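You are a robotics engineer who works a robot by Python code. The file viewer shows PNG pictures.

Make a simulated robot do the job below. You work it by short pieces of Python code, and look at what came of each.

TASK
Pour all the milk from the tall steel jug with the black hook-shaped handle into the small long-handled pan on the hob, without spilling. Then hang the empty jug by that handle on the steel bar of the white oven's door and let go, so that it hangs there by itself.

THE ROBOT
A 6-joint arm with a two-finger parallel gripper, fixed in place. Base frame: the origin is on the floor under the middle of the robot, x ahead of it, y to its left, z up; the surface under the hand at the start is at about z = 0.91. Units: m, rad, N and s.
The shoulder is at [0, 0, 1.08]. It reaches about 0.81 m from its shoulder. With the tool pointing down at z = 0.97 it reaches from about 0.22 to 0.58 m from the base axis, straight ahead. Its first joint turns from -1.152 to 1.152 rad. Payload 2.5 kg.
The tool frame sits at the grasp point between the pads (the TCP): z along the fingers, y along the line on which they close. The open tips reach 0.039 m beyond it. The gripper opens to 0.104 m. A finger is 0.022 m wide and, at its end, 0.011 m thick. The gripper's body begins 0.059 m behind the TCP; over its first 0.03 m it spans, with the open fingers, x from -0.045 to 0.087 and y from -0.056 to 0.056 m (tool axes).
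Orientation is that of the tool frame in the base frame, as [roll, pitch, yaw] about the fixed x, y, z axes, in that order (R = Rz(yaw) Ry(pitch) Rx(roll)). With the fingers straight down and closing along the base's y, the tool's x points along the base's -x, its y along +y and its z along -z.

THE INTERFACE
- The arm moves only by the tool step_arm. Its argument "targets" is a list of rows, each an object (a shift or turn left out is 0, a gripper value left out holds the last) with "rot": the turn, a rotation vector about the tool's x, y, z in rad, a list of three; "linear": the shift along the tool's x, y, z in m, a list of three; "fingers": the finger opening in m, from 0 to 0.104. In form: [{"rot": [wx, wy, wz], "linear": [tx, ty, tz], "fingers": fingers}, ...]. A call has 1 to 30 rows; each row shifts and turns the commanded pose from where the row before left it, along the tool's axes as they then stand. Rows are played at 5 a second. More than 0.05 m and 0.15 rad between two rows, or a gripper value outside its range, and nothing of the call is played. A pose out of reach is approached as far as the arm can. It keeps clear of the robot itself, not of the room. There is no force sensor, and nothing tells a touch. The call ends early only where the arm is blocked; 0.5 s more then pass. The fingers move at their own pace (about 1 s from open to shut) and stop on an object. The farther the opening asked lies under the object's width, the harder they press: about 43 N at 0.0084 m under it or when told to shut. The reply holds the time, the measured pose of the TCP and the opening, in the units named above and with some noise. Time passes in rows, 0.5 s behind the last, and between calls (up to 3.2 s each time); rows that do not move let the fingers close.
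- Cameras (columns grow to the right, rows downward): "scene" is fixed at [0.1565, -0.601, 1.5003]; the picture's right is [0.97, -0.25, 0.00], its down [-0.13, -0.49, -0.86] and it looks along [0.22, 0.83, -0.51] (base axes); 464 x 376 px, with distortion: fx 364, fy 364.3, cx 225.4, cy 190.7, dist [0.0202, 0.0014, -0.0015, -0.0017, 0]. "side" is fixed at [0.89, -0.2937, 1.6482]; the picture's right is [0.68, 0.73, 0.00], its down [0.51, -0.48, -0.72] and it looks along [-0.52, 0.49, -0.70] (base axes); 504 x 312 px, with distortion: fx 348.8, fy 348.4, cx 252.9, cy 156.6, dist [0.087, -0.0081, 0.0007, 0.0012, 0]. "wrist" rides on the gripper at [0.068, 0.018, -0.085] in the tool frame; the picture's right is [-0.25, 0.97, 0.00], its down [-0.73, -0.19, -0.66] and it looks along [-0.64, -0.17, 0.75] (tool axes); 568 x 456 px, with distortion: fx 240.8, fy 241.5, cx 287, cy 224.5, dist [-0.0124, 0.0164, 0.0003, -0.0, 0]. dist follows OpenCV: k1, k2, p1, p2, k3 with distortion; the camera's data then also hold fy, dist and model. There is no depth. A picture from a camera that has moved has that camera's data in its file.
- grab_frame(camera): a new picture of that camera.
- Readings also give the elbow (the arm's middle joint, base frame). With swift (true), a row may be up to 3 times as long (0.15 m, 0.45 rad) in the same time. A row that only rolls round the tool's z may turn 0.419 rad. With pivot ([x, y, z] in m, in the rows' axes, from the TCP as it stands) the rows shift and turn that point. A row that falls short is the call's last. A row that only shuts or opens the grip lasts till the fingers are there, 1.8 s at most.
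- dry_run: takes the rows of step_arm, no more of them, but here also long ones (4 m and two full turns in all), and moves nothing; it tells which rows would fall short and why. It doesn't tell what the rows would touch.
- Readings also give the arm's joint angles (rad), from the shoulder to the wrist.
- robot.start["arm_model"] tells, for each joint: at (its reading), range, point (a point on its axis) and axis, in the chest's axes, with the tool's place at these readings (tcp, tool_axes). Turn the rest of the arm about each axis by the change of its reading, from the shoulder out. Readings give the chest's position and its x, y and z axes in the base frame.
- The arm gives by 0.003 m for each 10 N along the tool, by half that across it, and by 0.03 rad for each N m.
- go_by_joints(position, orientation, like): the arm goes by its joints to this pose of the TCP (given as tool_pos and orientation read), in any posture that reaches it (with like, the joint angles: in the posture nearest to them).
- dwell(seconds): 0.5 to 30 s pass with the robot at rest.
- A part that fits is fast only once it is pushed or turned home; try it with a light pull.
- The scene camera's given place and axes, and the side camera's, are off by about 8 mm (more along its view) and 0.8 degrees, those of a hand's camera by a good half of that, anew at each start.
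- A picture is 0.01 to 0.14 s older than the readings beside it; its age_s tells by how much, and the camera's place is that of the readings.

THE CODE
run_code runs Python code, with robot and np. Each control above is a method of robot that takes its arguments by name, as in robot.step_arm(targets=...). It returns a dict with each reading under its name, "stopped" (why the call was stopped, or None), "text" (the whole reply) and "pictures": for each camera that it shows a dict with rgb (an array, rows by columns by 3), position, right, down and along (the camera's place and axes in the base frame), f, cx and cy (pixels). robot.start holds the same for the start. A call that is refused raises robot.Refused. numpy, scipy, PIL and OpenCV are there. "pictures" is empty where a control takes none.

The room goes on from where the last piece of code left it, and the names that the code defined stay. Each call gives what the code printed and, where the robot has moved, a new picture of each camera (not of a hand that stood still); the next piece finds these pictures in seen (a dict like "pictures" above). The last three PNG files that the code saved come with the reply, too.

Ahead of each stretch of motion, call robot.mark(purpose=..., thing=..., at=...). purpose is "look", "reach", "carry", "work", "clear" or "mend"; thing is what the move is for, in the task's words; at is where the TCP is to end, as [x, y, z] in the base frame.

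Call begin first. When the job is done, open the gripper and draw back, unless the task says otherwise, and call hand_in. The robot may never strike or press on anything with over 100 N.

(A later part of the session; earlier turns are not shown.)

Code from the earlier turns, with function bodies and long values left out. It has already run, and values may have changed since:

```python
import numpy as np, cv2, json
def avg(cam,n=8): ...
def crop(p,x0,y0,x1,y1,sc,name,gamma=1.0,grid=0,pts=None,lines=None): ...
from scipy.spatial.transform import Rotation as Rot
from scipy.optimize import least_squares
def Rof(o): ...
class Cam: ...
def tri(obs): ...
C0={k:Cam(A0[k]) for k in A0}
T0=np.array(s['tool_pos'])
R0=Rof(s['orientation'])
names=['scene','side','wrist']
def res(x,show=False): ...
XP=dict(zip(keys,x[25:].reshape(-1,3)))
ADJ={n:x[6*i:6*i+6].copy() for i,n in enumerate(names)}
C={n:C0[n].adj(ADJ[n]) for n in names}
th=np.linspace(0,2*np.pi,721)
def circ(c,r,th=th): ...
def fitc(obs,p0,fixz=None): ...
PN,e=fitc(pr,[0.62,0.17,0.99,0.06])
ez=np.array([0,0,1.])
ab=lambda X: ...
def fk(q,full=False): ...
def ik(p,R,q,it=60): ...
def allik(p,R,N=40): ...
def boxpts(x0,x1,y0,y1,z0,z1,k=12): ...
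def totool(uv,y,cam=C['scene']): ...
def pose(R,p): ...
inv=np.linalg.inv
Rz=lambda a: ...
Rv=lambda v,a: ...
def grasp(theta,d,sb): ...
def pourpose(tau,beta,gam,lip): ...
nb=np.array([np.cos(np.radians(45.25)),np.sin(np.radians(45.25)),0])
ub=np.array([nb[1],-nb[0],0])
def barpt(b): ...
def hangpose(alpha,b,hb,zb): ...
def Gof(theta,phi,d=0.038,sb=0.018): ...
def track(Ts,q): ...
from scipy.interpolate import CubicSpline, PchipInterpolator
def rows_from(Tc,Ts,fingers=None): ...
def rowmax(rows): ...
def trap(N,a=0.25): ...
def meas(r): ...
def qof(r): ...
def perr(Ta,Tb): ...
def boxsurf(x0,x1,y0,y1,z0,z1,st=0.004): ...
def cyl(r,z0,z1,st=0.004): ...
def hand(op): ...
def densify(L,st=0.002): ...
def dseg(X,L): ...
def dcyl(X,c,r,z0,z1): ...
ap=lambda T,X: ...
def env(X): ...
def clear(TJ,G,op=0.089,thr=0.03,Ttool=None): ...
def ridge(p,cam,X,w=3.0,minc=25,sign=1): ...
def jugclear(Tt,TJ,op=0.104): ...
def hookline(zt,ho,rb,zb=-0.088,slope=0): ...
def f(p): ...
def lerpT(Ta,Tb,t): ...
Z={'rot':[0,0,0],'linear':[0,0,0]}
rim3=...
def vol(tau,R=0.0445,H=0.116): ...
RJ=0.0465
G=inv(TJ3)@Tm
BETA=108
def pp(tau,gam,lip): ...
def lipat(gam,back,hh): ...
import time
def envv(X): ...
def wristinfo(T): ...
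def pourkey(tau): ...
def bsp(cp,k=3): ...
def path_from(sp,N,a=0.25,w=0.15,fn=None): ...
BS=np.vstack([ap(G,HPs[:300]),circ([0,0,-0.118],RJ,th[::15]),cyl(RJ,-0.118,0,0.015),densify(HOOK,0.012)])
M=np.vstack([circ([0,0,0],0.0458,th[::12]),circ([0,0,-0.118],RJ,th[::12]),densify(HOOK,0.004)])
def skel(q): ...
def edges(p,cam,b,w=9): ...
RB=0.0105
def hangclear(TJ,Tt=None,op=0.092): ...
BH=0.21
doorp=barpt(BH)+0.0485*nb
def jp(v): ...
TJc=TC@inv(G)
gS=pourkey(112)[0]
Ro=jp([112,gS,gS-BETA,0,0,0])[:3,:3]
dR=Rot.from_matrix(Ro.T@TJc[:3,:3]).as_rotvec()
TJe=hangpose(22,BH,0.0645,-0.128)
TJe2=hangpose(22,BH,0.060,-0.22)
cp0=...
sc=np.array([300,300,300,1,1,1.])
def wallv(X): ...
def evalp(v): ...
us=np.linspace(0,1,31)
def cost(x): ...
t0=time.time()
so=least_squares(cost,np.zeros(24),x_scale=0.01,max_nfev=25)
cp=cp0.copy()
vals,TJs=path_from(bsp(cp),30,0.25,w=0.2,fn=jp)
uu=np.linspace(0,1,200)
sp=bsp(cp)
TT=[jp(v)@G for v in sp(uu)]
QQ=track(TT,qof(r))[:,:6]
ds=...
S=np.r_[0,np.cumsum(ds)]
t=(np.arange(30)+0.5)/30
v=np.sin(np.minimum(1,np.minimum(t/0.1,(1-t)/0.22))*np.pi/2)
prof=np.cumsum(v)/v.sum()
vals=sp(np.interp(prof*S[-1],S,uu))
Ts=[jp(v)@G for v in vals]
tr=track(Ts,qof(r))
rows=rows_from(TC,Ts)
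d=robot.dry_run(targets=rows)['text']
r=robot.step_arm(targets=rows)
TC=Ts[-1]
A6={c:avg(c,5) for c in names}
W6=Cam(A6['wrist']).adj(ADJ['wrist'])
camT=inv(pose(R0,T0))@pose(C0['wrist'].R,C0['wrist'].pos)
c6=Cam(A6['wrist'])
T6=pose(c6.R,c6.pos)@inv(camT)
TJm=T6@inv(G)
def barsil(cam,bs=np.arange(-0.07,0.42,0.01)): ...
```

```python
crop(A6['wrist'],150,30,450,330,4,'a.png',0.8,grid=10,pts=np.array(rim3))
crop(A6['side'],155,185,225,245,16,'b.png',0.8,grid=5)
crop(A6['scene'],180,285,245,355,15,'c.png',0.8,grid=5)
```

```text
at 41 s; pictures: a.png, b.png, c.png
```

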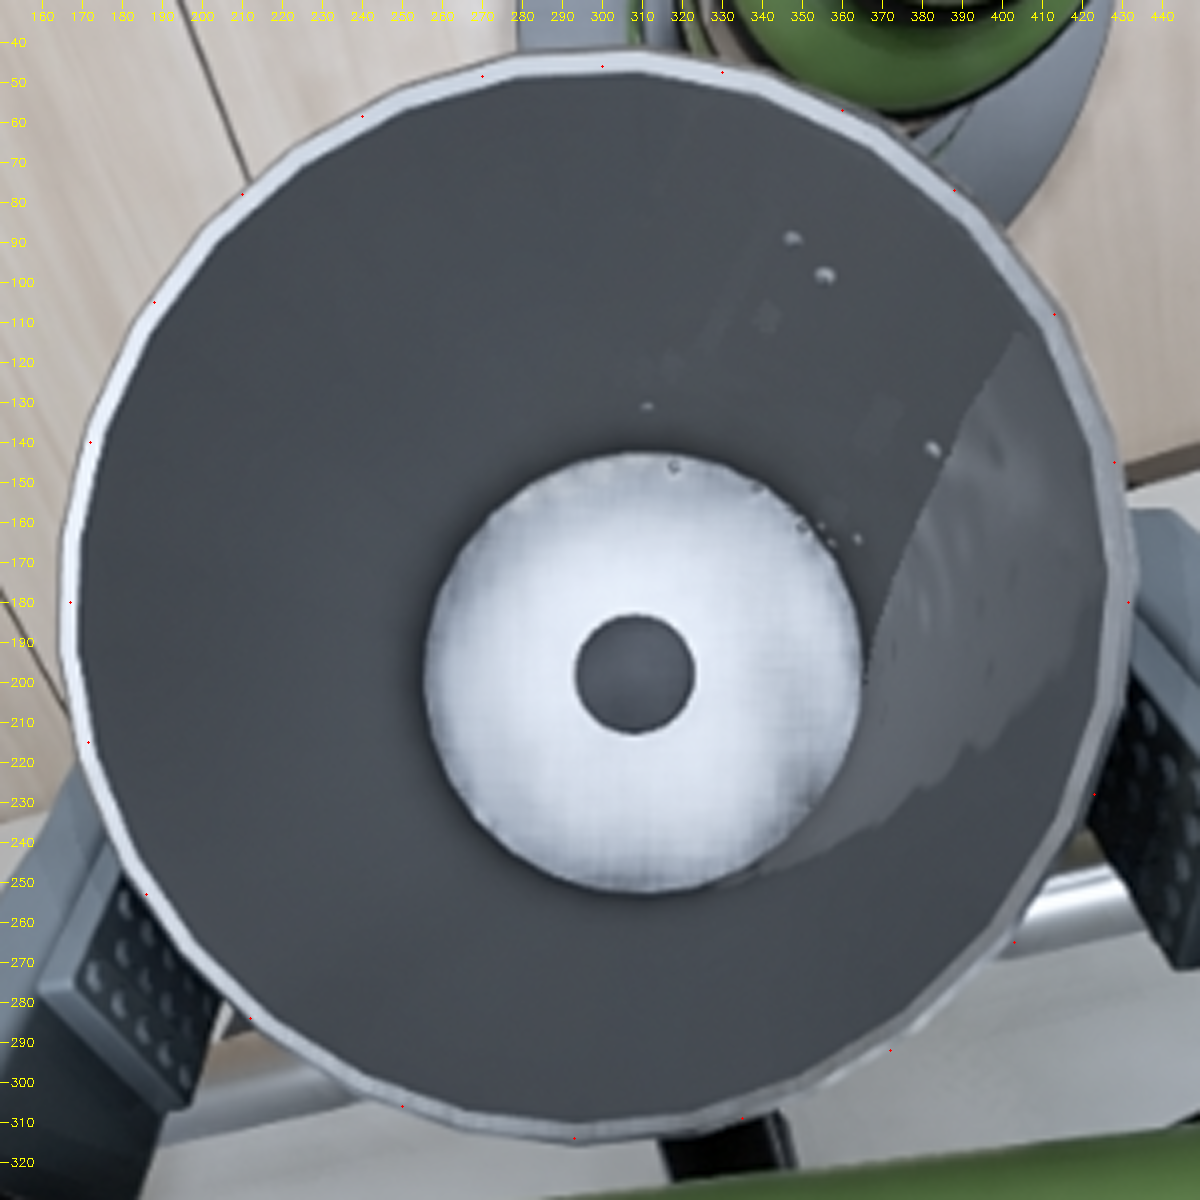

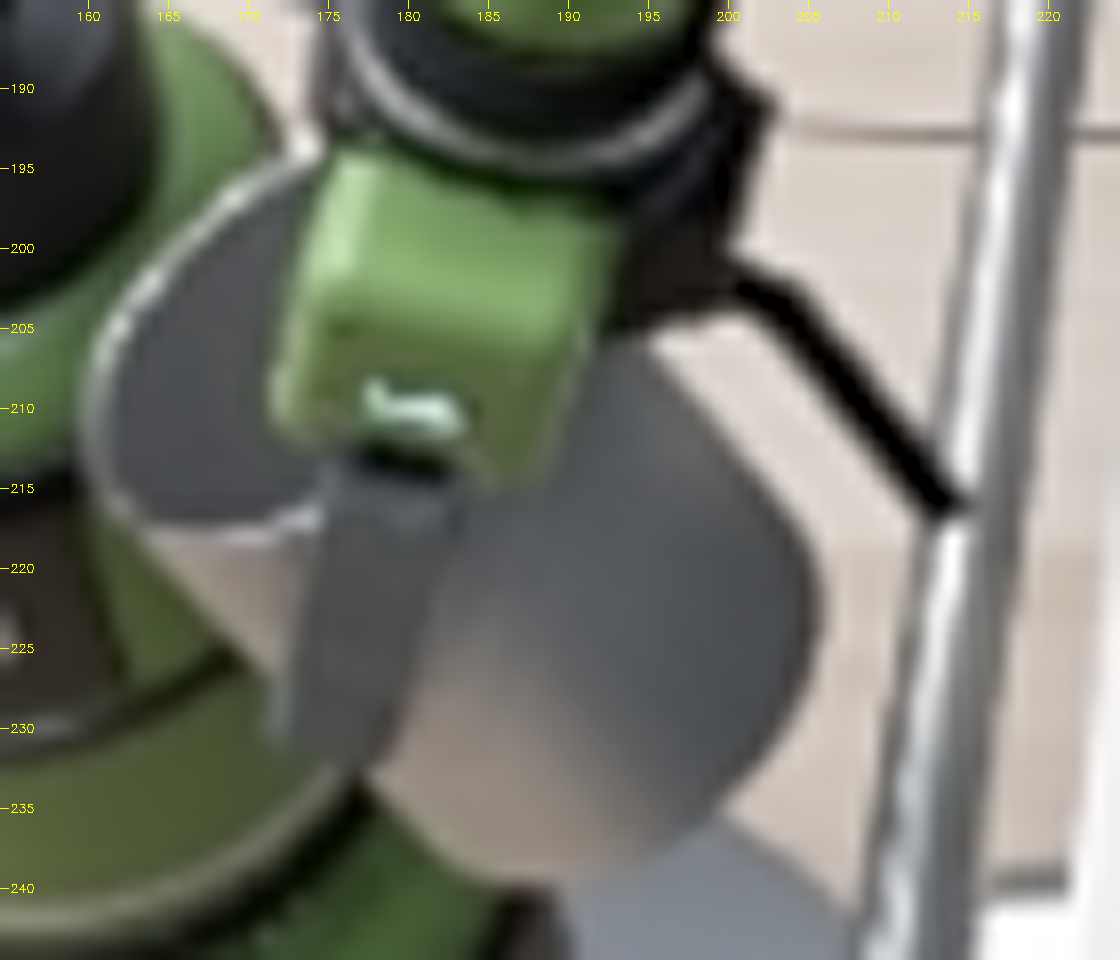

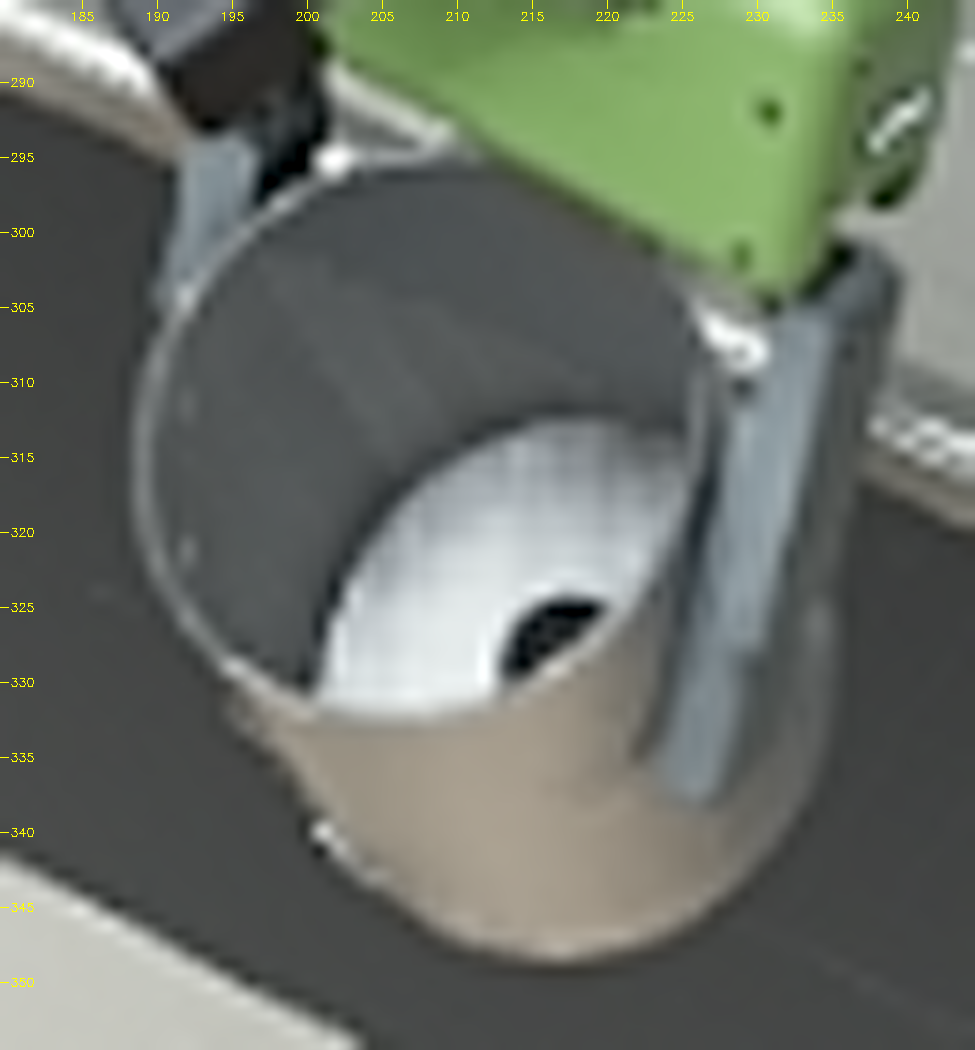

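```python
D6=dict(
w=dict(rim=[(300,45),(270,47.7),(240,58),(210,77.5),(187.5,104.5),(172,140),(167,180),(171.5,215),(186,252),(212,283),(250,305.5),(293,313),(335,307),(370,289),(400,262),(420.5,227),(429.7,180),(426.5,145),(412,108),(387.5,77),(360,56.5),(330,47)],
 inb=[(310,142.5),(256,198),(310,253),(365,198),(271.5,159),(349,159),(271.5,237),(349,237)],
 up=[(510,215.5),(560,204),(208,289),(420,237.5)],lo=[(535,240),(560,234.5),(405,268),(195,314.3),(230,305.7)],hook=[(331.5,319)]),
side=dict(rim=[(173,194),(168,197.5),(163.5,202.5),(160.3,209),(161,215),(165,217.7),(170,218),(174,216.7)],
 outb=[(205.8,222),(204.7,228),(200,235),(194,238.8),(188,240),(184,238.5)],hook=[(202,202.7),(205,205.5),(209,210.5),(213,215.3)],tip=[(213.8,216.3)]),
scene=dict(rim=[(202,295.3),(197,298.7),(192,304.3),(189,314),(190,322),(195,329),(201,332),(208,332.2),(215,329.5),(221,324),(225.3,316),(226.2,310)],
 outb=[(205,343.5),(211,347.5),(217,348.7),(224,347),(230,342),(234,335)],inb=[(201,328),(205,319),(211,314),(218,312.3),(224,313.3)]))
tt=th[::10]
def sdist(uv,L):
    uv=np.array(uv,float);best=np.full(len(uv),1e9);out=np.zeros(len(uv))
    for a,b in zip(L[:-1],L[1:]):
        d=b-a;t=np.clip((uv-a)@d/(d@d+1e-12),0,1);e=uv-a-t[:,None]*d;dd=np.linalg.norm(e,axis=1);sg=np.sign(d[0]*e[:,1]-d[1]*e[:,0])
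        m=dd<best;best[m]=dd[m];out[m]=(dd*sg)[m]
    return out
def model(p):
    TJ=TJm@pose(Rot.from_rotvec(p[3:6]).as_matrix(),p[:3]);return TJ
def f6(p,show=False):
    TJ=model(p);da,dz,rr_,H,ho=p[6:11]
    cams=dict(w=W6.adj(p[11:17]),side=C['side'].adj(np.r_[0,0,0,p[17:19],0]),scene=C['scene'].adj(np.r_[0,0,0,p[19:21],0]))
    HK=hookline(-0.0138,ho,0.011);HK[-1,2]=-0.088
    cur=dict(rim=circ([0,0,0],rr_,tt),inb=circ([0,0,-H+0.002],rr_-0.001,tt),outb=circ([0,0,-H],rr_+0.0003,tt),hook=HK)
    o=[]
    for k,cam in cams.items():
        for nm,uv in D6[k].items():
            if nm in cur: e=sdist(uv,cam.proj(ap(TJ,cur[nm])))
            elif nm=='tip': e=(cam.proj(ap(TJ,HK[-1:]))-uv).ravel()*0.6
            else:
                L=np.array([barpt(b)+da*nb+dz*ez for b in np.linspace(-0.05,0.4,10)]);sd_=np.cross(L[0]-cam.pos,ub);sd_/=np.linalg.norm(sd_)
                e=sdist(uv,cam.proj(L+(RB if nm=='up' else -RB)*sd_))
            if show: print(k,nm,e.round(1))
            o+=list(e/(0.8 if k=='w' else 0.5))
    # bar as seen earlier (offsets along each camera's side direction, mm)
    o.append((-da+0.06*dz)/0.001)
    for k,(sa,sz),i in (('side',(-0.99,0.15),17),('scene',(-0.79,-0.61),19)):
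        X=barpt(0.2);e=sdist(C[k].proj([X]),cams[k].proj(np.array([barpt(b)+da*nb+dz*ez for b in (0.1,0.3)])));o+=list(e/0.2)
    o+=list(p[11:14]/0.0008)+list(p[14:17]/0.003)+list(p[17:21]/0.002)+[(rr_-0.0458)/0.0007,(H-0.118)/0.002,(ho-0.0875)/0.001]+list(p[:3]/0.003)+list(p[3:6]/0.03)
    return np.array(o)
p0=np.r_[np.zeros(8),0.0458,0.118,0.0875,np.zeros(10)]
so=least_squares(f6,p0,x_scale=0.002);p6=so.x;f6(p6,True);print((p6*1000).round(1))
TJr=model(p6);Xb=barpt(BH)+p6[6]*nb+p6[7]*ez
print('bar in jug frame',ap(inv(TJr),Xb[None]).round(4).tolist(),'dir',(inv(TJr)[:3,:3]@ub),'tilt',np.degrees(np.arccos(TJr[2,2])))
print('bar in commanded jug frame',ap(inv(TC@inv(G)),barpt(BH)[None]).round(4).tolist())
```

```text
w rim [-1.6 -0.7  0.2  1.4  1.1  0.2 -1.  -1.1  0.1  0.6  0.7 -0.   0.  -0.7  0.1  0.2 -0.3 -0.1 -0.1  0.1  1.2 -0.3]
w inb [ 0.2 -0.4  0.3  0.   0.3 -0.5  0.   0.6]
w up [ 0.7  0.7 -0.6  0.1]
w lo [-0.6 -0.2 -0.4 -0.   0.8]
w hook [-0.6]
side rim [ 0.5  0.2 -0.1 -0.1 -0.3 -0.4 -0.1 -0. ]
side outb [-0.4 -0.1  0.3  0.2  0.  -0.6]
side hook [0.4 0.4 0.3 0.2]
side tip [-0.1 -0.3]
scene rim [ 0.1 -0.3 -0.3 -0.5 -0.2  0.1  0.2  0.1 -0.1 -0.5 -0.3 -0.1]
scene outb [ 0.   0.1  0.4  0.4  0.  -0.1]
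scene inb [ 0.1  0.3  0.4  0.2 -0.1]
[ -2.4  -1.    0.5  -5.    2.3   4.1   0.3  -0.3  45.4 116.9  86.2   0.1  -0.2  -0.1   1.   -0.2   2.2  -0.3   0.5   0.    0.5]
bar in jug frame [[0.066, 0.0007, -0.1304]] dir [-0.01  -1.    -0.006] tilt 22.184741706133373
bar in commanded jug frame [[0.0645, 0.0, -0.128]]
at 41 s; pictures: none, as the robot has not moved
```

```python
dB=p6[6]*nb+p6[7]*ez;XP['barL']=XP['barL']+dB;XP['barR']=XP['barR']+dB;doorp=barpt(BH)+0.0485*nb
HOOK=hookline(-0.0138,0.0864,0.011);HOOK[-1,2]=-0.088;HOOK[0,0]=0.046;HKP=densify(HOOK,0.003);RJ=0.046;JUGP=cyl(RJ,-0.1175,0)
Gold=G.copy();G=inv(TJr)@TC
kz=[-0.1304,-0.105,-0.085,-0.065,-0.05,-0.04,-0.0345,-0.0312]
ka=[22.18,22.4,23,24,25,25.8,26.8,27.8];kh=[0.066,0.0642,0.0636,0.0636,0.064,0.0655,0.0675,0.069]
fa=PchipInterpolator(kz,ka);fh=PchipInterpolator(kz,kh)
N=16;t=(np.arange(N)+0.5)/N;v=np.minimum(np.sin(np.minimum(1,t/0.2)*np.pi/2),np.minimum(1,(1-t)/0.65)**1.2+0.03);prof=np.cumsum(v)/v.sum()
zs=kz[0]+prof*(kz[-1]-kz[0])
E0=TJr@inv(hangpose(ka[0],BH,kh[0],kz[0]));print(perr(TJr,hangpose(ka[0],BH,kh[0],kz[0])))
Ts=[]
for z,pr_ in zip(zs,prof):
    TJ=hangpose(float(fa(z)),BH,float(fh(z)),z);TJ=lerpT(E0@TJ,TJ,min(1,pr_*2));Ts.append(TJ@G)
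    print(round(z,4),{k:float(v) for k,v in hangclear(TJ).items()})
rows=rows_from(TC,Ts);print(rowmax(rows));d=robot.dry_run(targets=rows)['text'];print(d)
assert 'every row' in d
robot.mark(purpose='carry',thing="the empty jug's hook, over the oven door's steel bar",at=[float(v) for v in Ts[-1][:3,3]])
r=robot.step_arm(targets=rows);print(r['text'],r['stopped']);TC=Ts[-1];print(perr(meas(r),TC))
A7={c:avg(c,4) for c in names};W7=Cam(A7['wrist']).adj(ADJ['wrist']).adj(p6[11:17])
TJ7=TC@inv(G)
M=np.vstack([circ([0,0,0],0.0454,th[::12]),circ([0,0,-0.117],RJ,th[::12]),densify(HOOK,0.004)])
crop(A7['wrist'],0,20,568,400,2.5,'a.png',0.8,grid=20,pts=W7.proj(np.vstack([ap(TJ7,M),barsil(W7)])))
crop(A7['side'],160,165,245,265,12,'b.png',0.8,grid=5,pts=C['side'].proj(np.vstack([ap(TJ7,M),barsil(C['side'])])))
crop(A7['scene'],170,250,280,376,9,'c.png',0.8,grid=5,pts=C['scene'].proj(np.vstack([ap(TJ7,M),barsil(C['scene'])])))
```

```text
(array([ 0.383, -0.407, -0.001]), array([-0.379, -0.382,  0.373]))
-0.1279 {'hand_bar': 82.7, 'hand_wall': 61.5, 'hook_bar': 29.4, 'hook_door': 39.5, 'jug_bar': 11.8, 'jug_door': 70.7}
-0.1208 {'hand_bar': 77.5, 'hand_wall': 58.0, 'hook_bar': 23.6, 'hook_door': 36.3, 'jug_bar': 9.0, 'jug_door': 67.5}
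-0.111 {'hand_bar': 70.6, 'hand_wall': 54.0, 'hook_bar': 16.3, 'hook_door': 32.0, 'jug_bar': 8.2, 'jug_door': 63.2}
-0.1005 {'hand_bar': 64.0, 'hand_wall': 46.4, 'hook_bar': 10.2, 'hook_door': 27.6, 'jug_bar': 7.6, 'jug_door': 58.7}
-0.0901 {'hand_bar': 58.2, 'hand_wall': 38.0, 'hook_bar': 7.3, 'hook_door': 23.3, 'jug_bar': 7.2, 'jug_door': 54.2}
-0.0796 {'hand_bar': 50.4, 'hand_wall': 30.5, 'hook_bar': 7.3, 'hook_door': 19.2, 'jug_bar': 7.1, 'jug_door': 49.7}
-0.0699 {'hand_bar': 43.5, 'hand_wall': 24.3, 'hook_bar': 7.3, 'hook_door': 15.4, 'jug_bar': 7.1, 'jug_door': 45.5}
-0.0614 {'hand_bar': 38.1, 'hand_wall': 19.7, 'hook_bar': 7.3, 'hook_door': 11.8, 'jug_bar': 7.3, 'jug_door': 41.6}
-0.0541 {'hand_bar': 34.3, 'hand_wall': 16.6, 'hook_bar': 7.1, 'hook_door': 8.8, 'jug_bar': 7.3, 'jug_door': 38.2}
-0.0478 {'hand_bar': 30.9, 'hand_wall': 14.6, 'hook_bar': 6.7, 'hook_door': 6.3, 'jug_bar': 7.7, 'jug_door': 35.3}
-0.0426 {'hand_bar': 27.8, 'hand_wall': 13.8, 'hook_bar': 6.0, 'hook_door': 4.6, 'jug_bar': 8.5, 'jug_door': 33.3}
-0.0385 {'hand_bar': 25.4, 'hand_wall': 14.3, 'hook_bar': 5.0, 'hook_door': 3.4, 'jug_bar': 9.7, 'jug_door': 31.8}
-0.0353 {'hand_bar': 24.3, 'hand_wall': 16.0, 'hook_bar': 3.8, 'hook_door': 2.7, 'jug_bar': 10.7, 'jug_door': 30.6}
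-0.0331 {'hand_bar': 23.1, 'hand_wall': 17.6, 'hook_bar': 2.8, 'hook_door': 2.2, 'jug_bar': 11.7, 'jug_door': 29.6}
-0.0318 {'hand_bar': 21.6, 'hand_wall': 18.9, 'hook_bar': 2.2, 'hook_door': 1.8, 'jug_bar': 12.2, 'jug_door': 28.9}
-0.0312 {'hand_bar': 21.0, 'hand_wall': 19.5, 'hook_bar': 1.9, 'hook_door': 1.6, 'jug_bar': 12.5, 'jug_door': 28.6}
(np.float64(0.010847604548734712), np.float64(0.010519609172145249))
every row is in reach
time_s: 44.6
tool_pos: [0.3103, 0.008, 0.7035]
orientation: [3.092, -0.198, -2.425]
opening: 0.0911
joint angles: [-0.077, 1.187, 0.0, 1.937, -0.426, 0.253, -0.335]
elbow: [0.3144, 0.0218, 1.1743]
joints allow a turn about the tool's z of: [3.316, -2.618]
chest position: [-0.0, -0.0006, 1.0798]
chest axes: [[1.0, 0.0, 0.0], [0.0, 1.0, 0.0], [0.0, 0.0, 1.0]] None
(array([ 1.976, -0.456,  1.658]), array([ 0.077, -0.311, -0.082]))
at 45 s; pictures: scene, wrist, side, a.png, b.png, c.png
```

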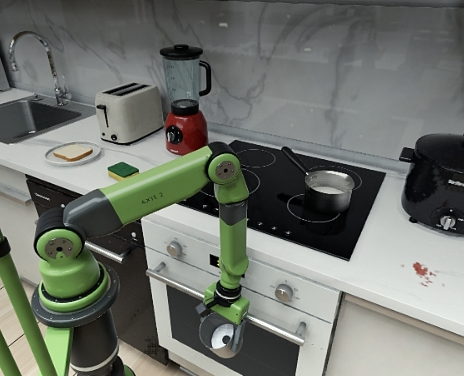

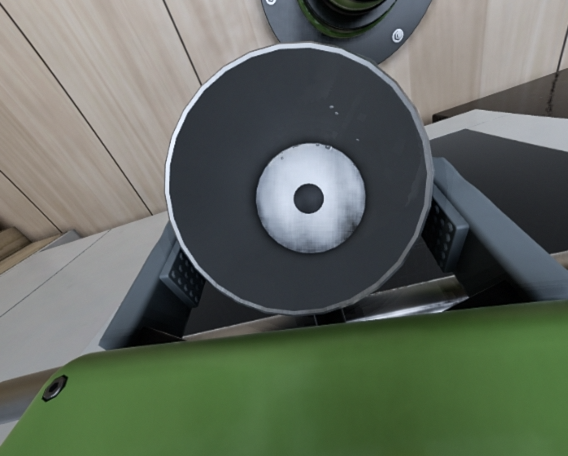

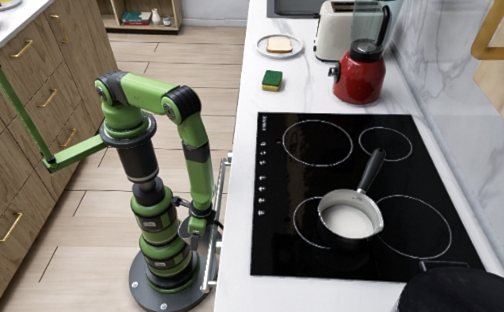

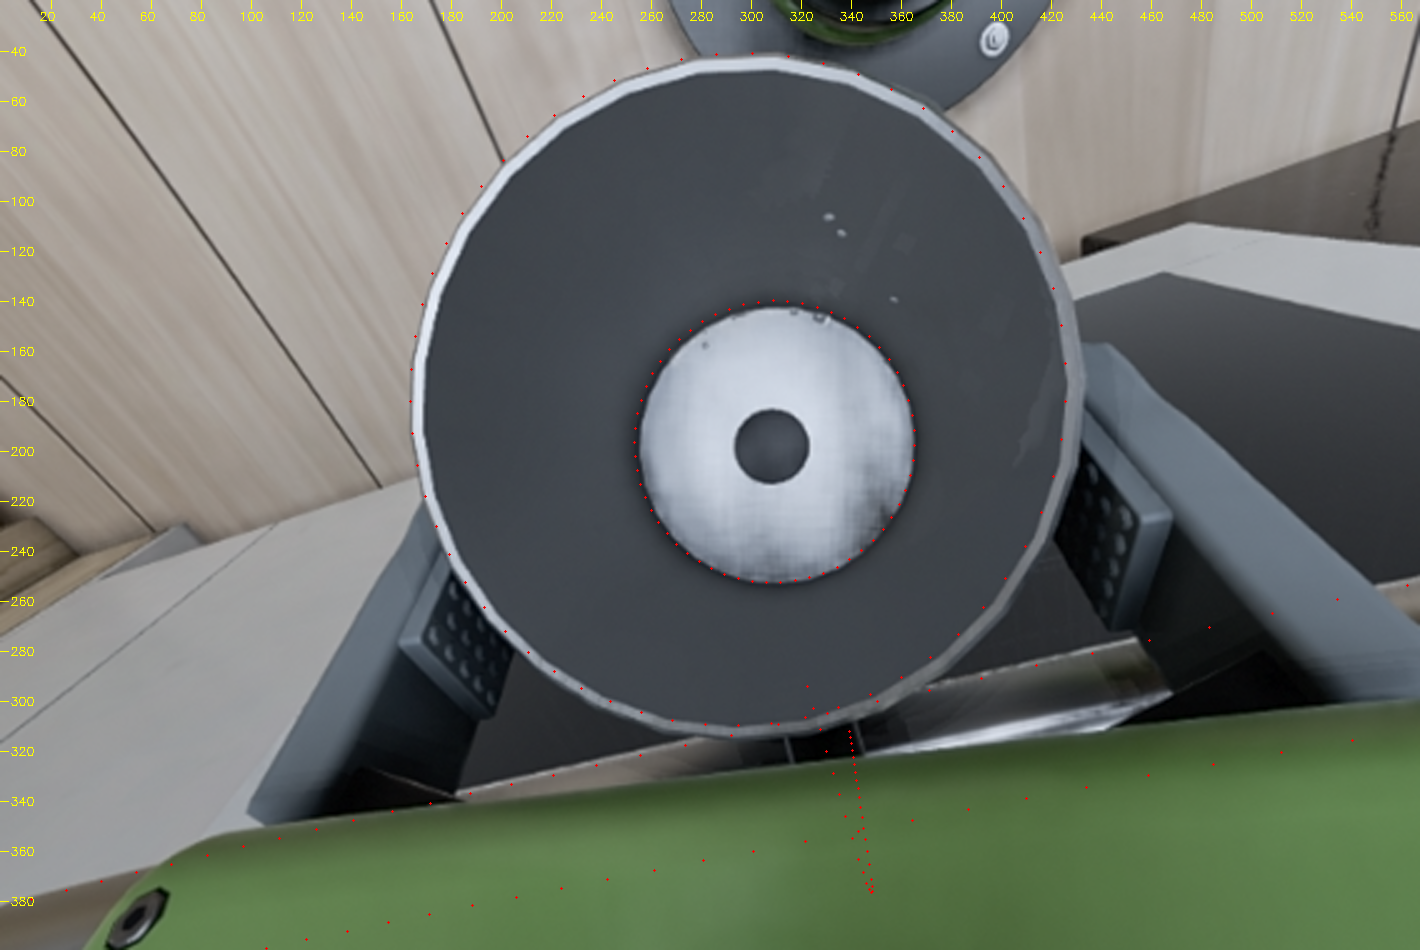

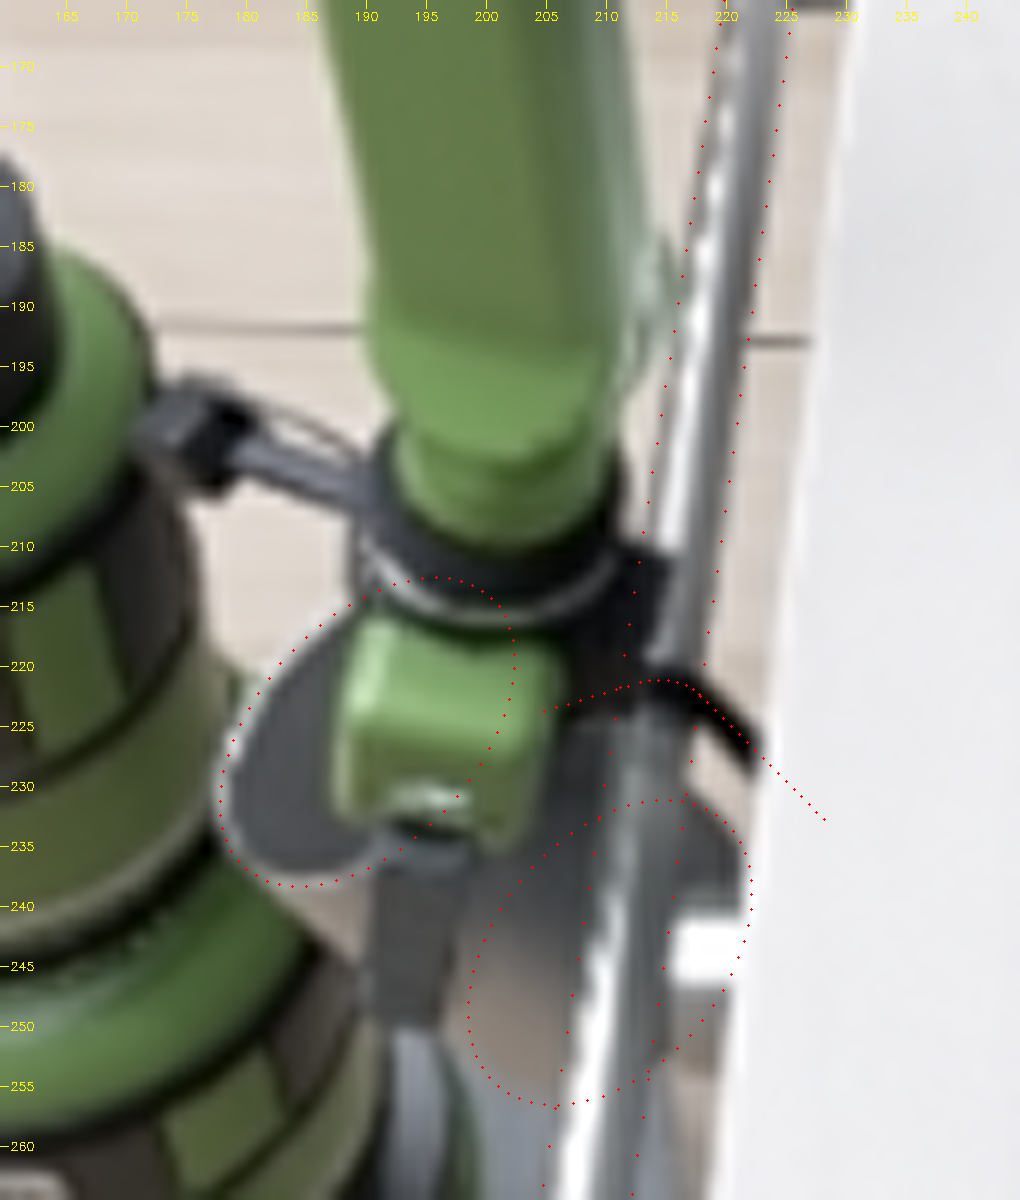

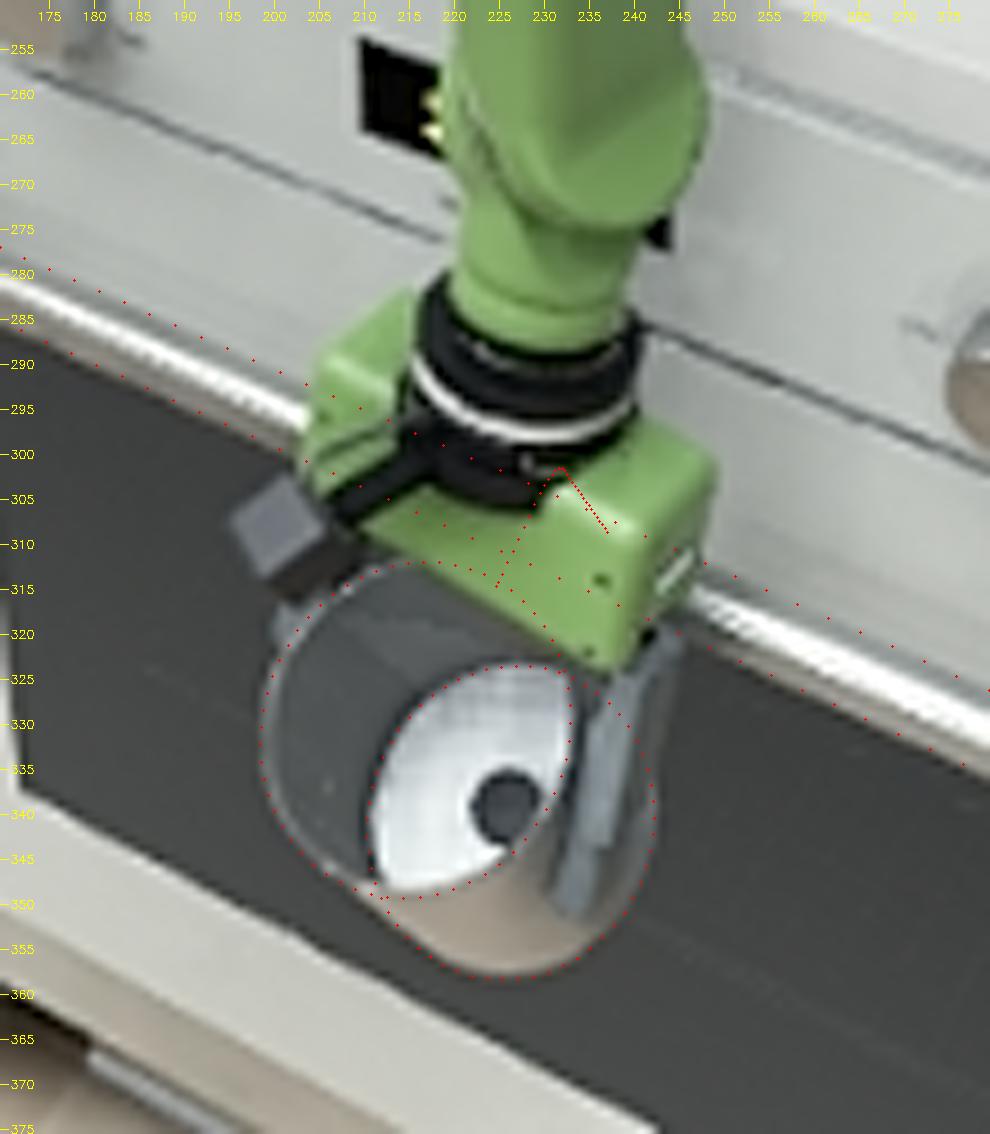

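```python
Tend=pose(TC[:3,:3],TC[:3,3]+0.17*ez-0.02*nb)
robot.mark(purpose='clear',thing='the jug, hanging on the oven bar',at=[float(v) for v in Tend[:3,3]])
r=robot.step_arm(targets=[dict(Z,fingers=0.104),dict(Z),dict(Z),dict(Z)]);print(r['text'],r['stopped']);print(perr(meas(r),TC))
A8={c:avg(c,3) for c in names};W8=Cam(A8['wrist']).adj(ADJ['wrist']).adj(p6[11:17])
crop(A8['wrist'],0,0,568,400,2.5,'a.png',0.8,grid=20,pts=W8.proj(np.vstack([ap(TJ7,M),barsil(W8)])))
crop(A8['side'],160,165,245,265,12,'b.png',0.8,grid=5,pts=C['side'].proj(np.vstack([ap(TJ7,M),barsil(C['side'])])))
crop(A8['scene'],170,250,280,376,9,'c.png',0.8,grid=5,pts=C['scene'].proj(np.vstack([ap(TJ7,M),barsil(C['scene'])])))
```

```text
time_s: 46.6
tool_pos: [0.3096, 0.006, 0.7025]
orientation: [3.097, -0.203, -2.427]
opening: 0.1039
joint angles: [-0.079, 1.194, 0.0, 1.932, -0.452, 0.255, -0.307]
elbow: [0.3167, 0.0228, 1.1783]
joints allow a turn about the tool's z of: [3.316, -2.618]
chest position: [-0.0, -0.0006, 1.0798]
chest axes: [[1.0, 0.0, 0.0], [0.0, 1.0, 0.0], [0.0, 0.0, 1.0]] None
(array([ 1.276, -2.456,  0.658]), array([-0.323, -0.28 , -0.139]))
at 51 s; pictures: scene, wrist, side, a.png, b.png, c.png
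```

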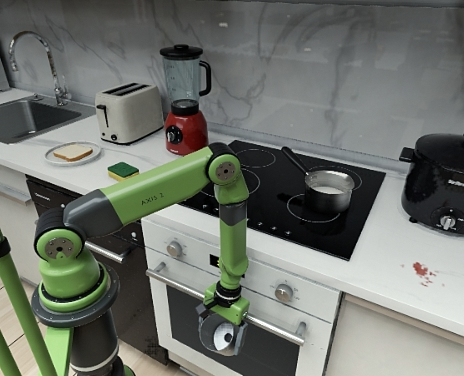

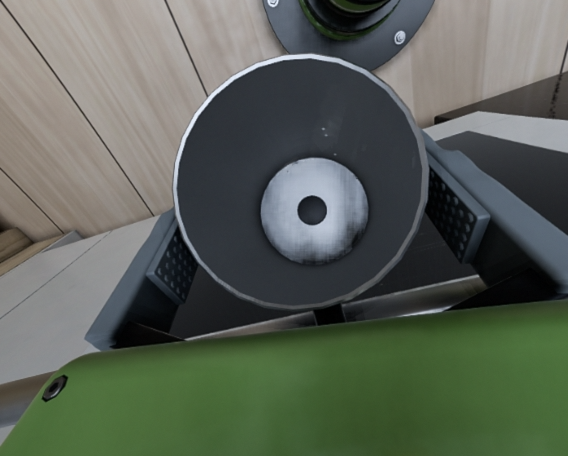

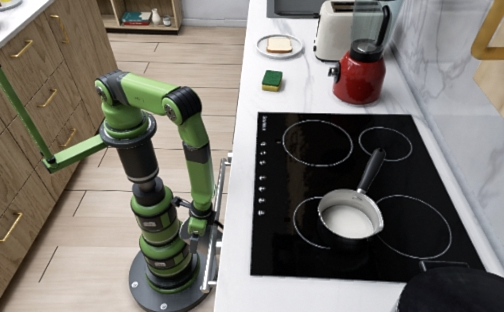

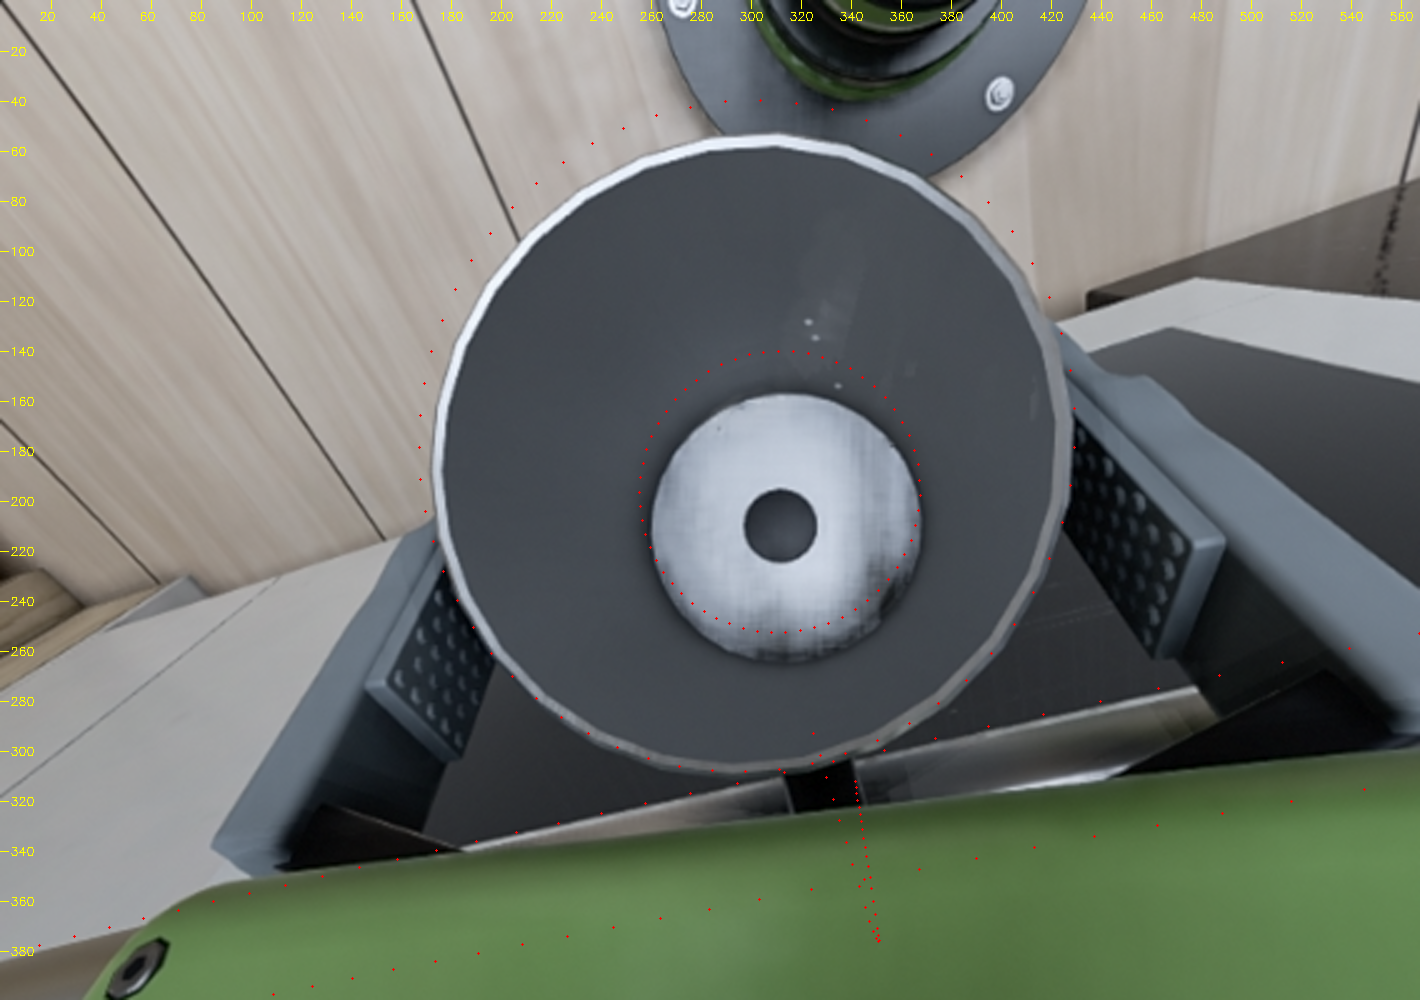

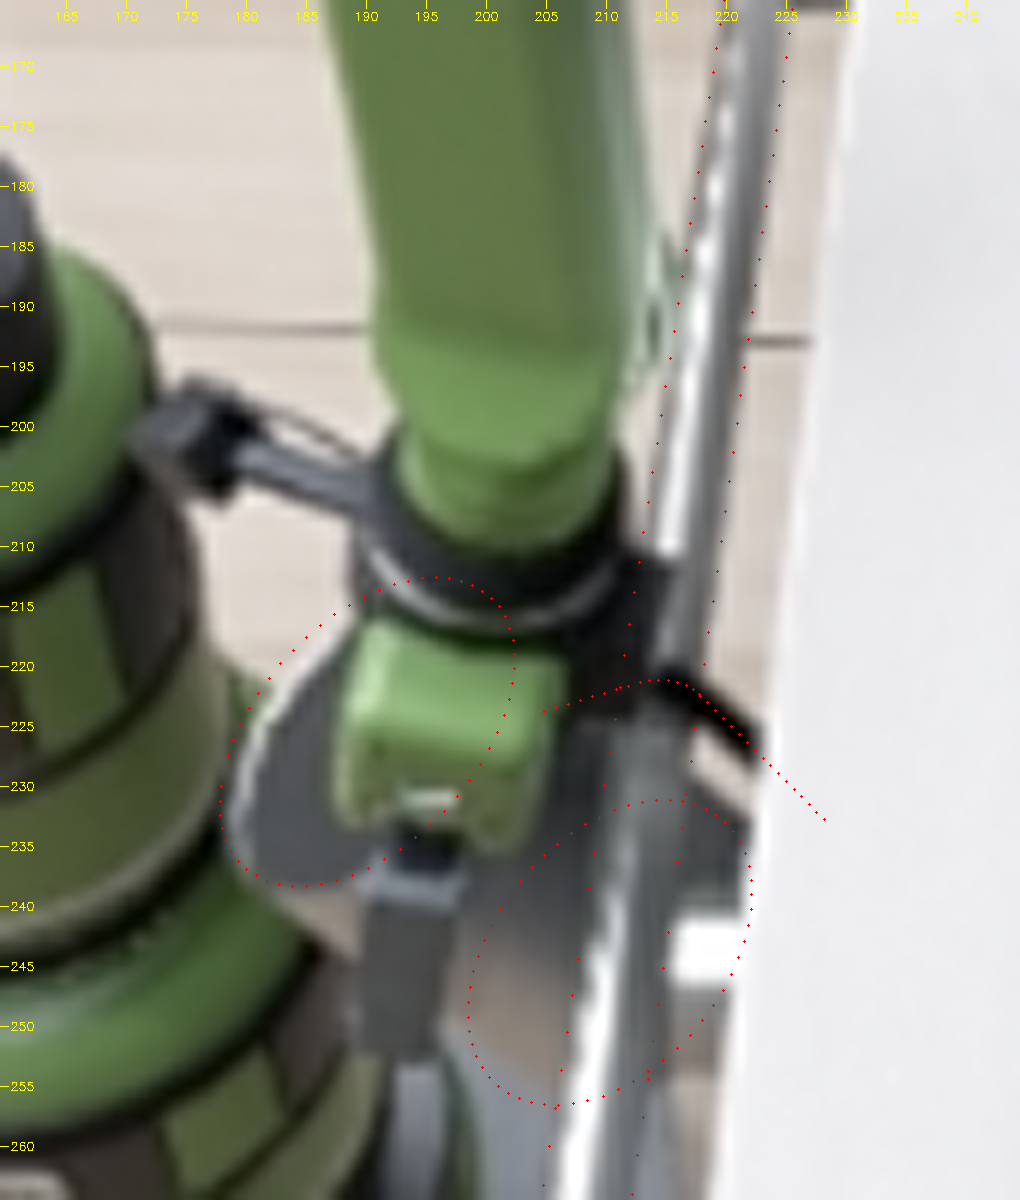

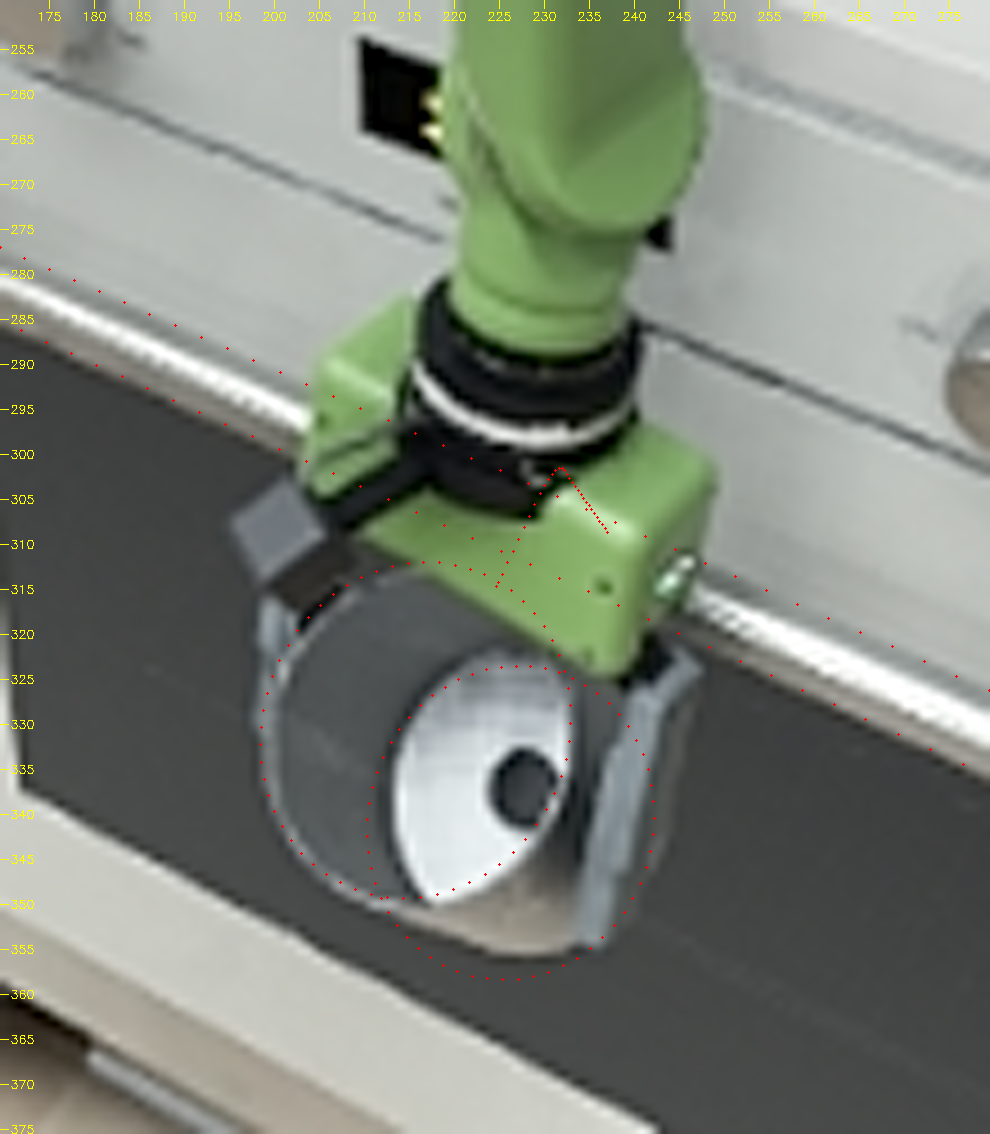

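```python
dv=0.19*ez-0.025*nb;dv-=TC[:3,1]*(dv@TC[:3,1])
Tend=pose(TC[:3,:3],TC[:3,3]+dv)
Ts=[lerpT(TC,Tend,t) for t in trap(12,0.45)]
TJh=hangpose(31.5,BH,0.0709,-0.0293)
print([(float(jugclear(T,TJh)[0]),float(jugclear(T,TJh)[1]),float(hangclear(None,T)['hand_wall'])) for T in Ts])
print(track(Ts,qof(r))[[0,5,-1]])
rows=rows_from(TC,Ts);d=robot.dry_run(targets=rows)['text'];print(d);assert 'every row' in d
robot.mark(purpose='clear',thing='the jug, hanging on the oven bar',at=[float(v) for v in Tend[:3,3]])
r=robot.step_arm(targets=rows);TC=Ts[-1];print(r['text'],r['stopped'])
A9={c:avg(c,3) for c in names}
crop(A9['wrist'],100,100,500,400,3,'a.png',0.8)
crop(A9['side'],150,130,260,280,8,'b.png',0.8)
crop(A9['scene'],140,200,330,376,6,'c.png',0.8)
```

```text
[(14.4, 5.5, 20.0), (24.3, 5.5, 21.5), (39.8, 5.5, 26.6), (48.1, 5.5, 37.3), (52.0, 14.3, 45.4), (61.3, 34.7, 48.5), (76.6, 56.8, 51.7), (93.9, 78.6, 57.4), (110.2, 97.9, 64.3), (123.3, 113.1, 69.4), (131.8, 122.8, 74.2), (134.7, 126.1, 76.1)]
[[-0.079  1.185  1.94  -0.425  0.26  -0.341  0.   ]
 [-0.047  0.899  2.099 -0.353  0.4   -0.521  0.   ]
 [-0.013  0.603  2.162 -0.339  0.664 -0.72   0.   ]]
every row is in reach
time_s: 54.2
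tool_pos: [0.2962, -0.0164, 0.8905]
orientation: [3.089, -0.201, -2.424]
opening: 0.1039
joint angles: [-0.012, 0.604, 0.0, 2.161, -0.34, 0.661, -0.717]
elbow: [0.2072, 0.0041, 1.3354]
joints allow a turn about the tool's z of: [3.665, -2.269]
chest position: [-0.0, -0.0006, 1.0798]
chest axes: [[1.0, 0.0, 0.0], [0.0, 1.0, 0.0], [0.0, 0.0, 1.0]] None
at 54 s; pictures: scene, wrist, side, a.png, b.png, c.png
```

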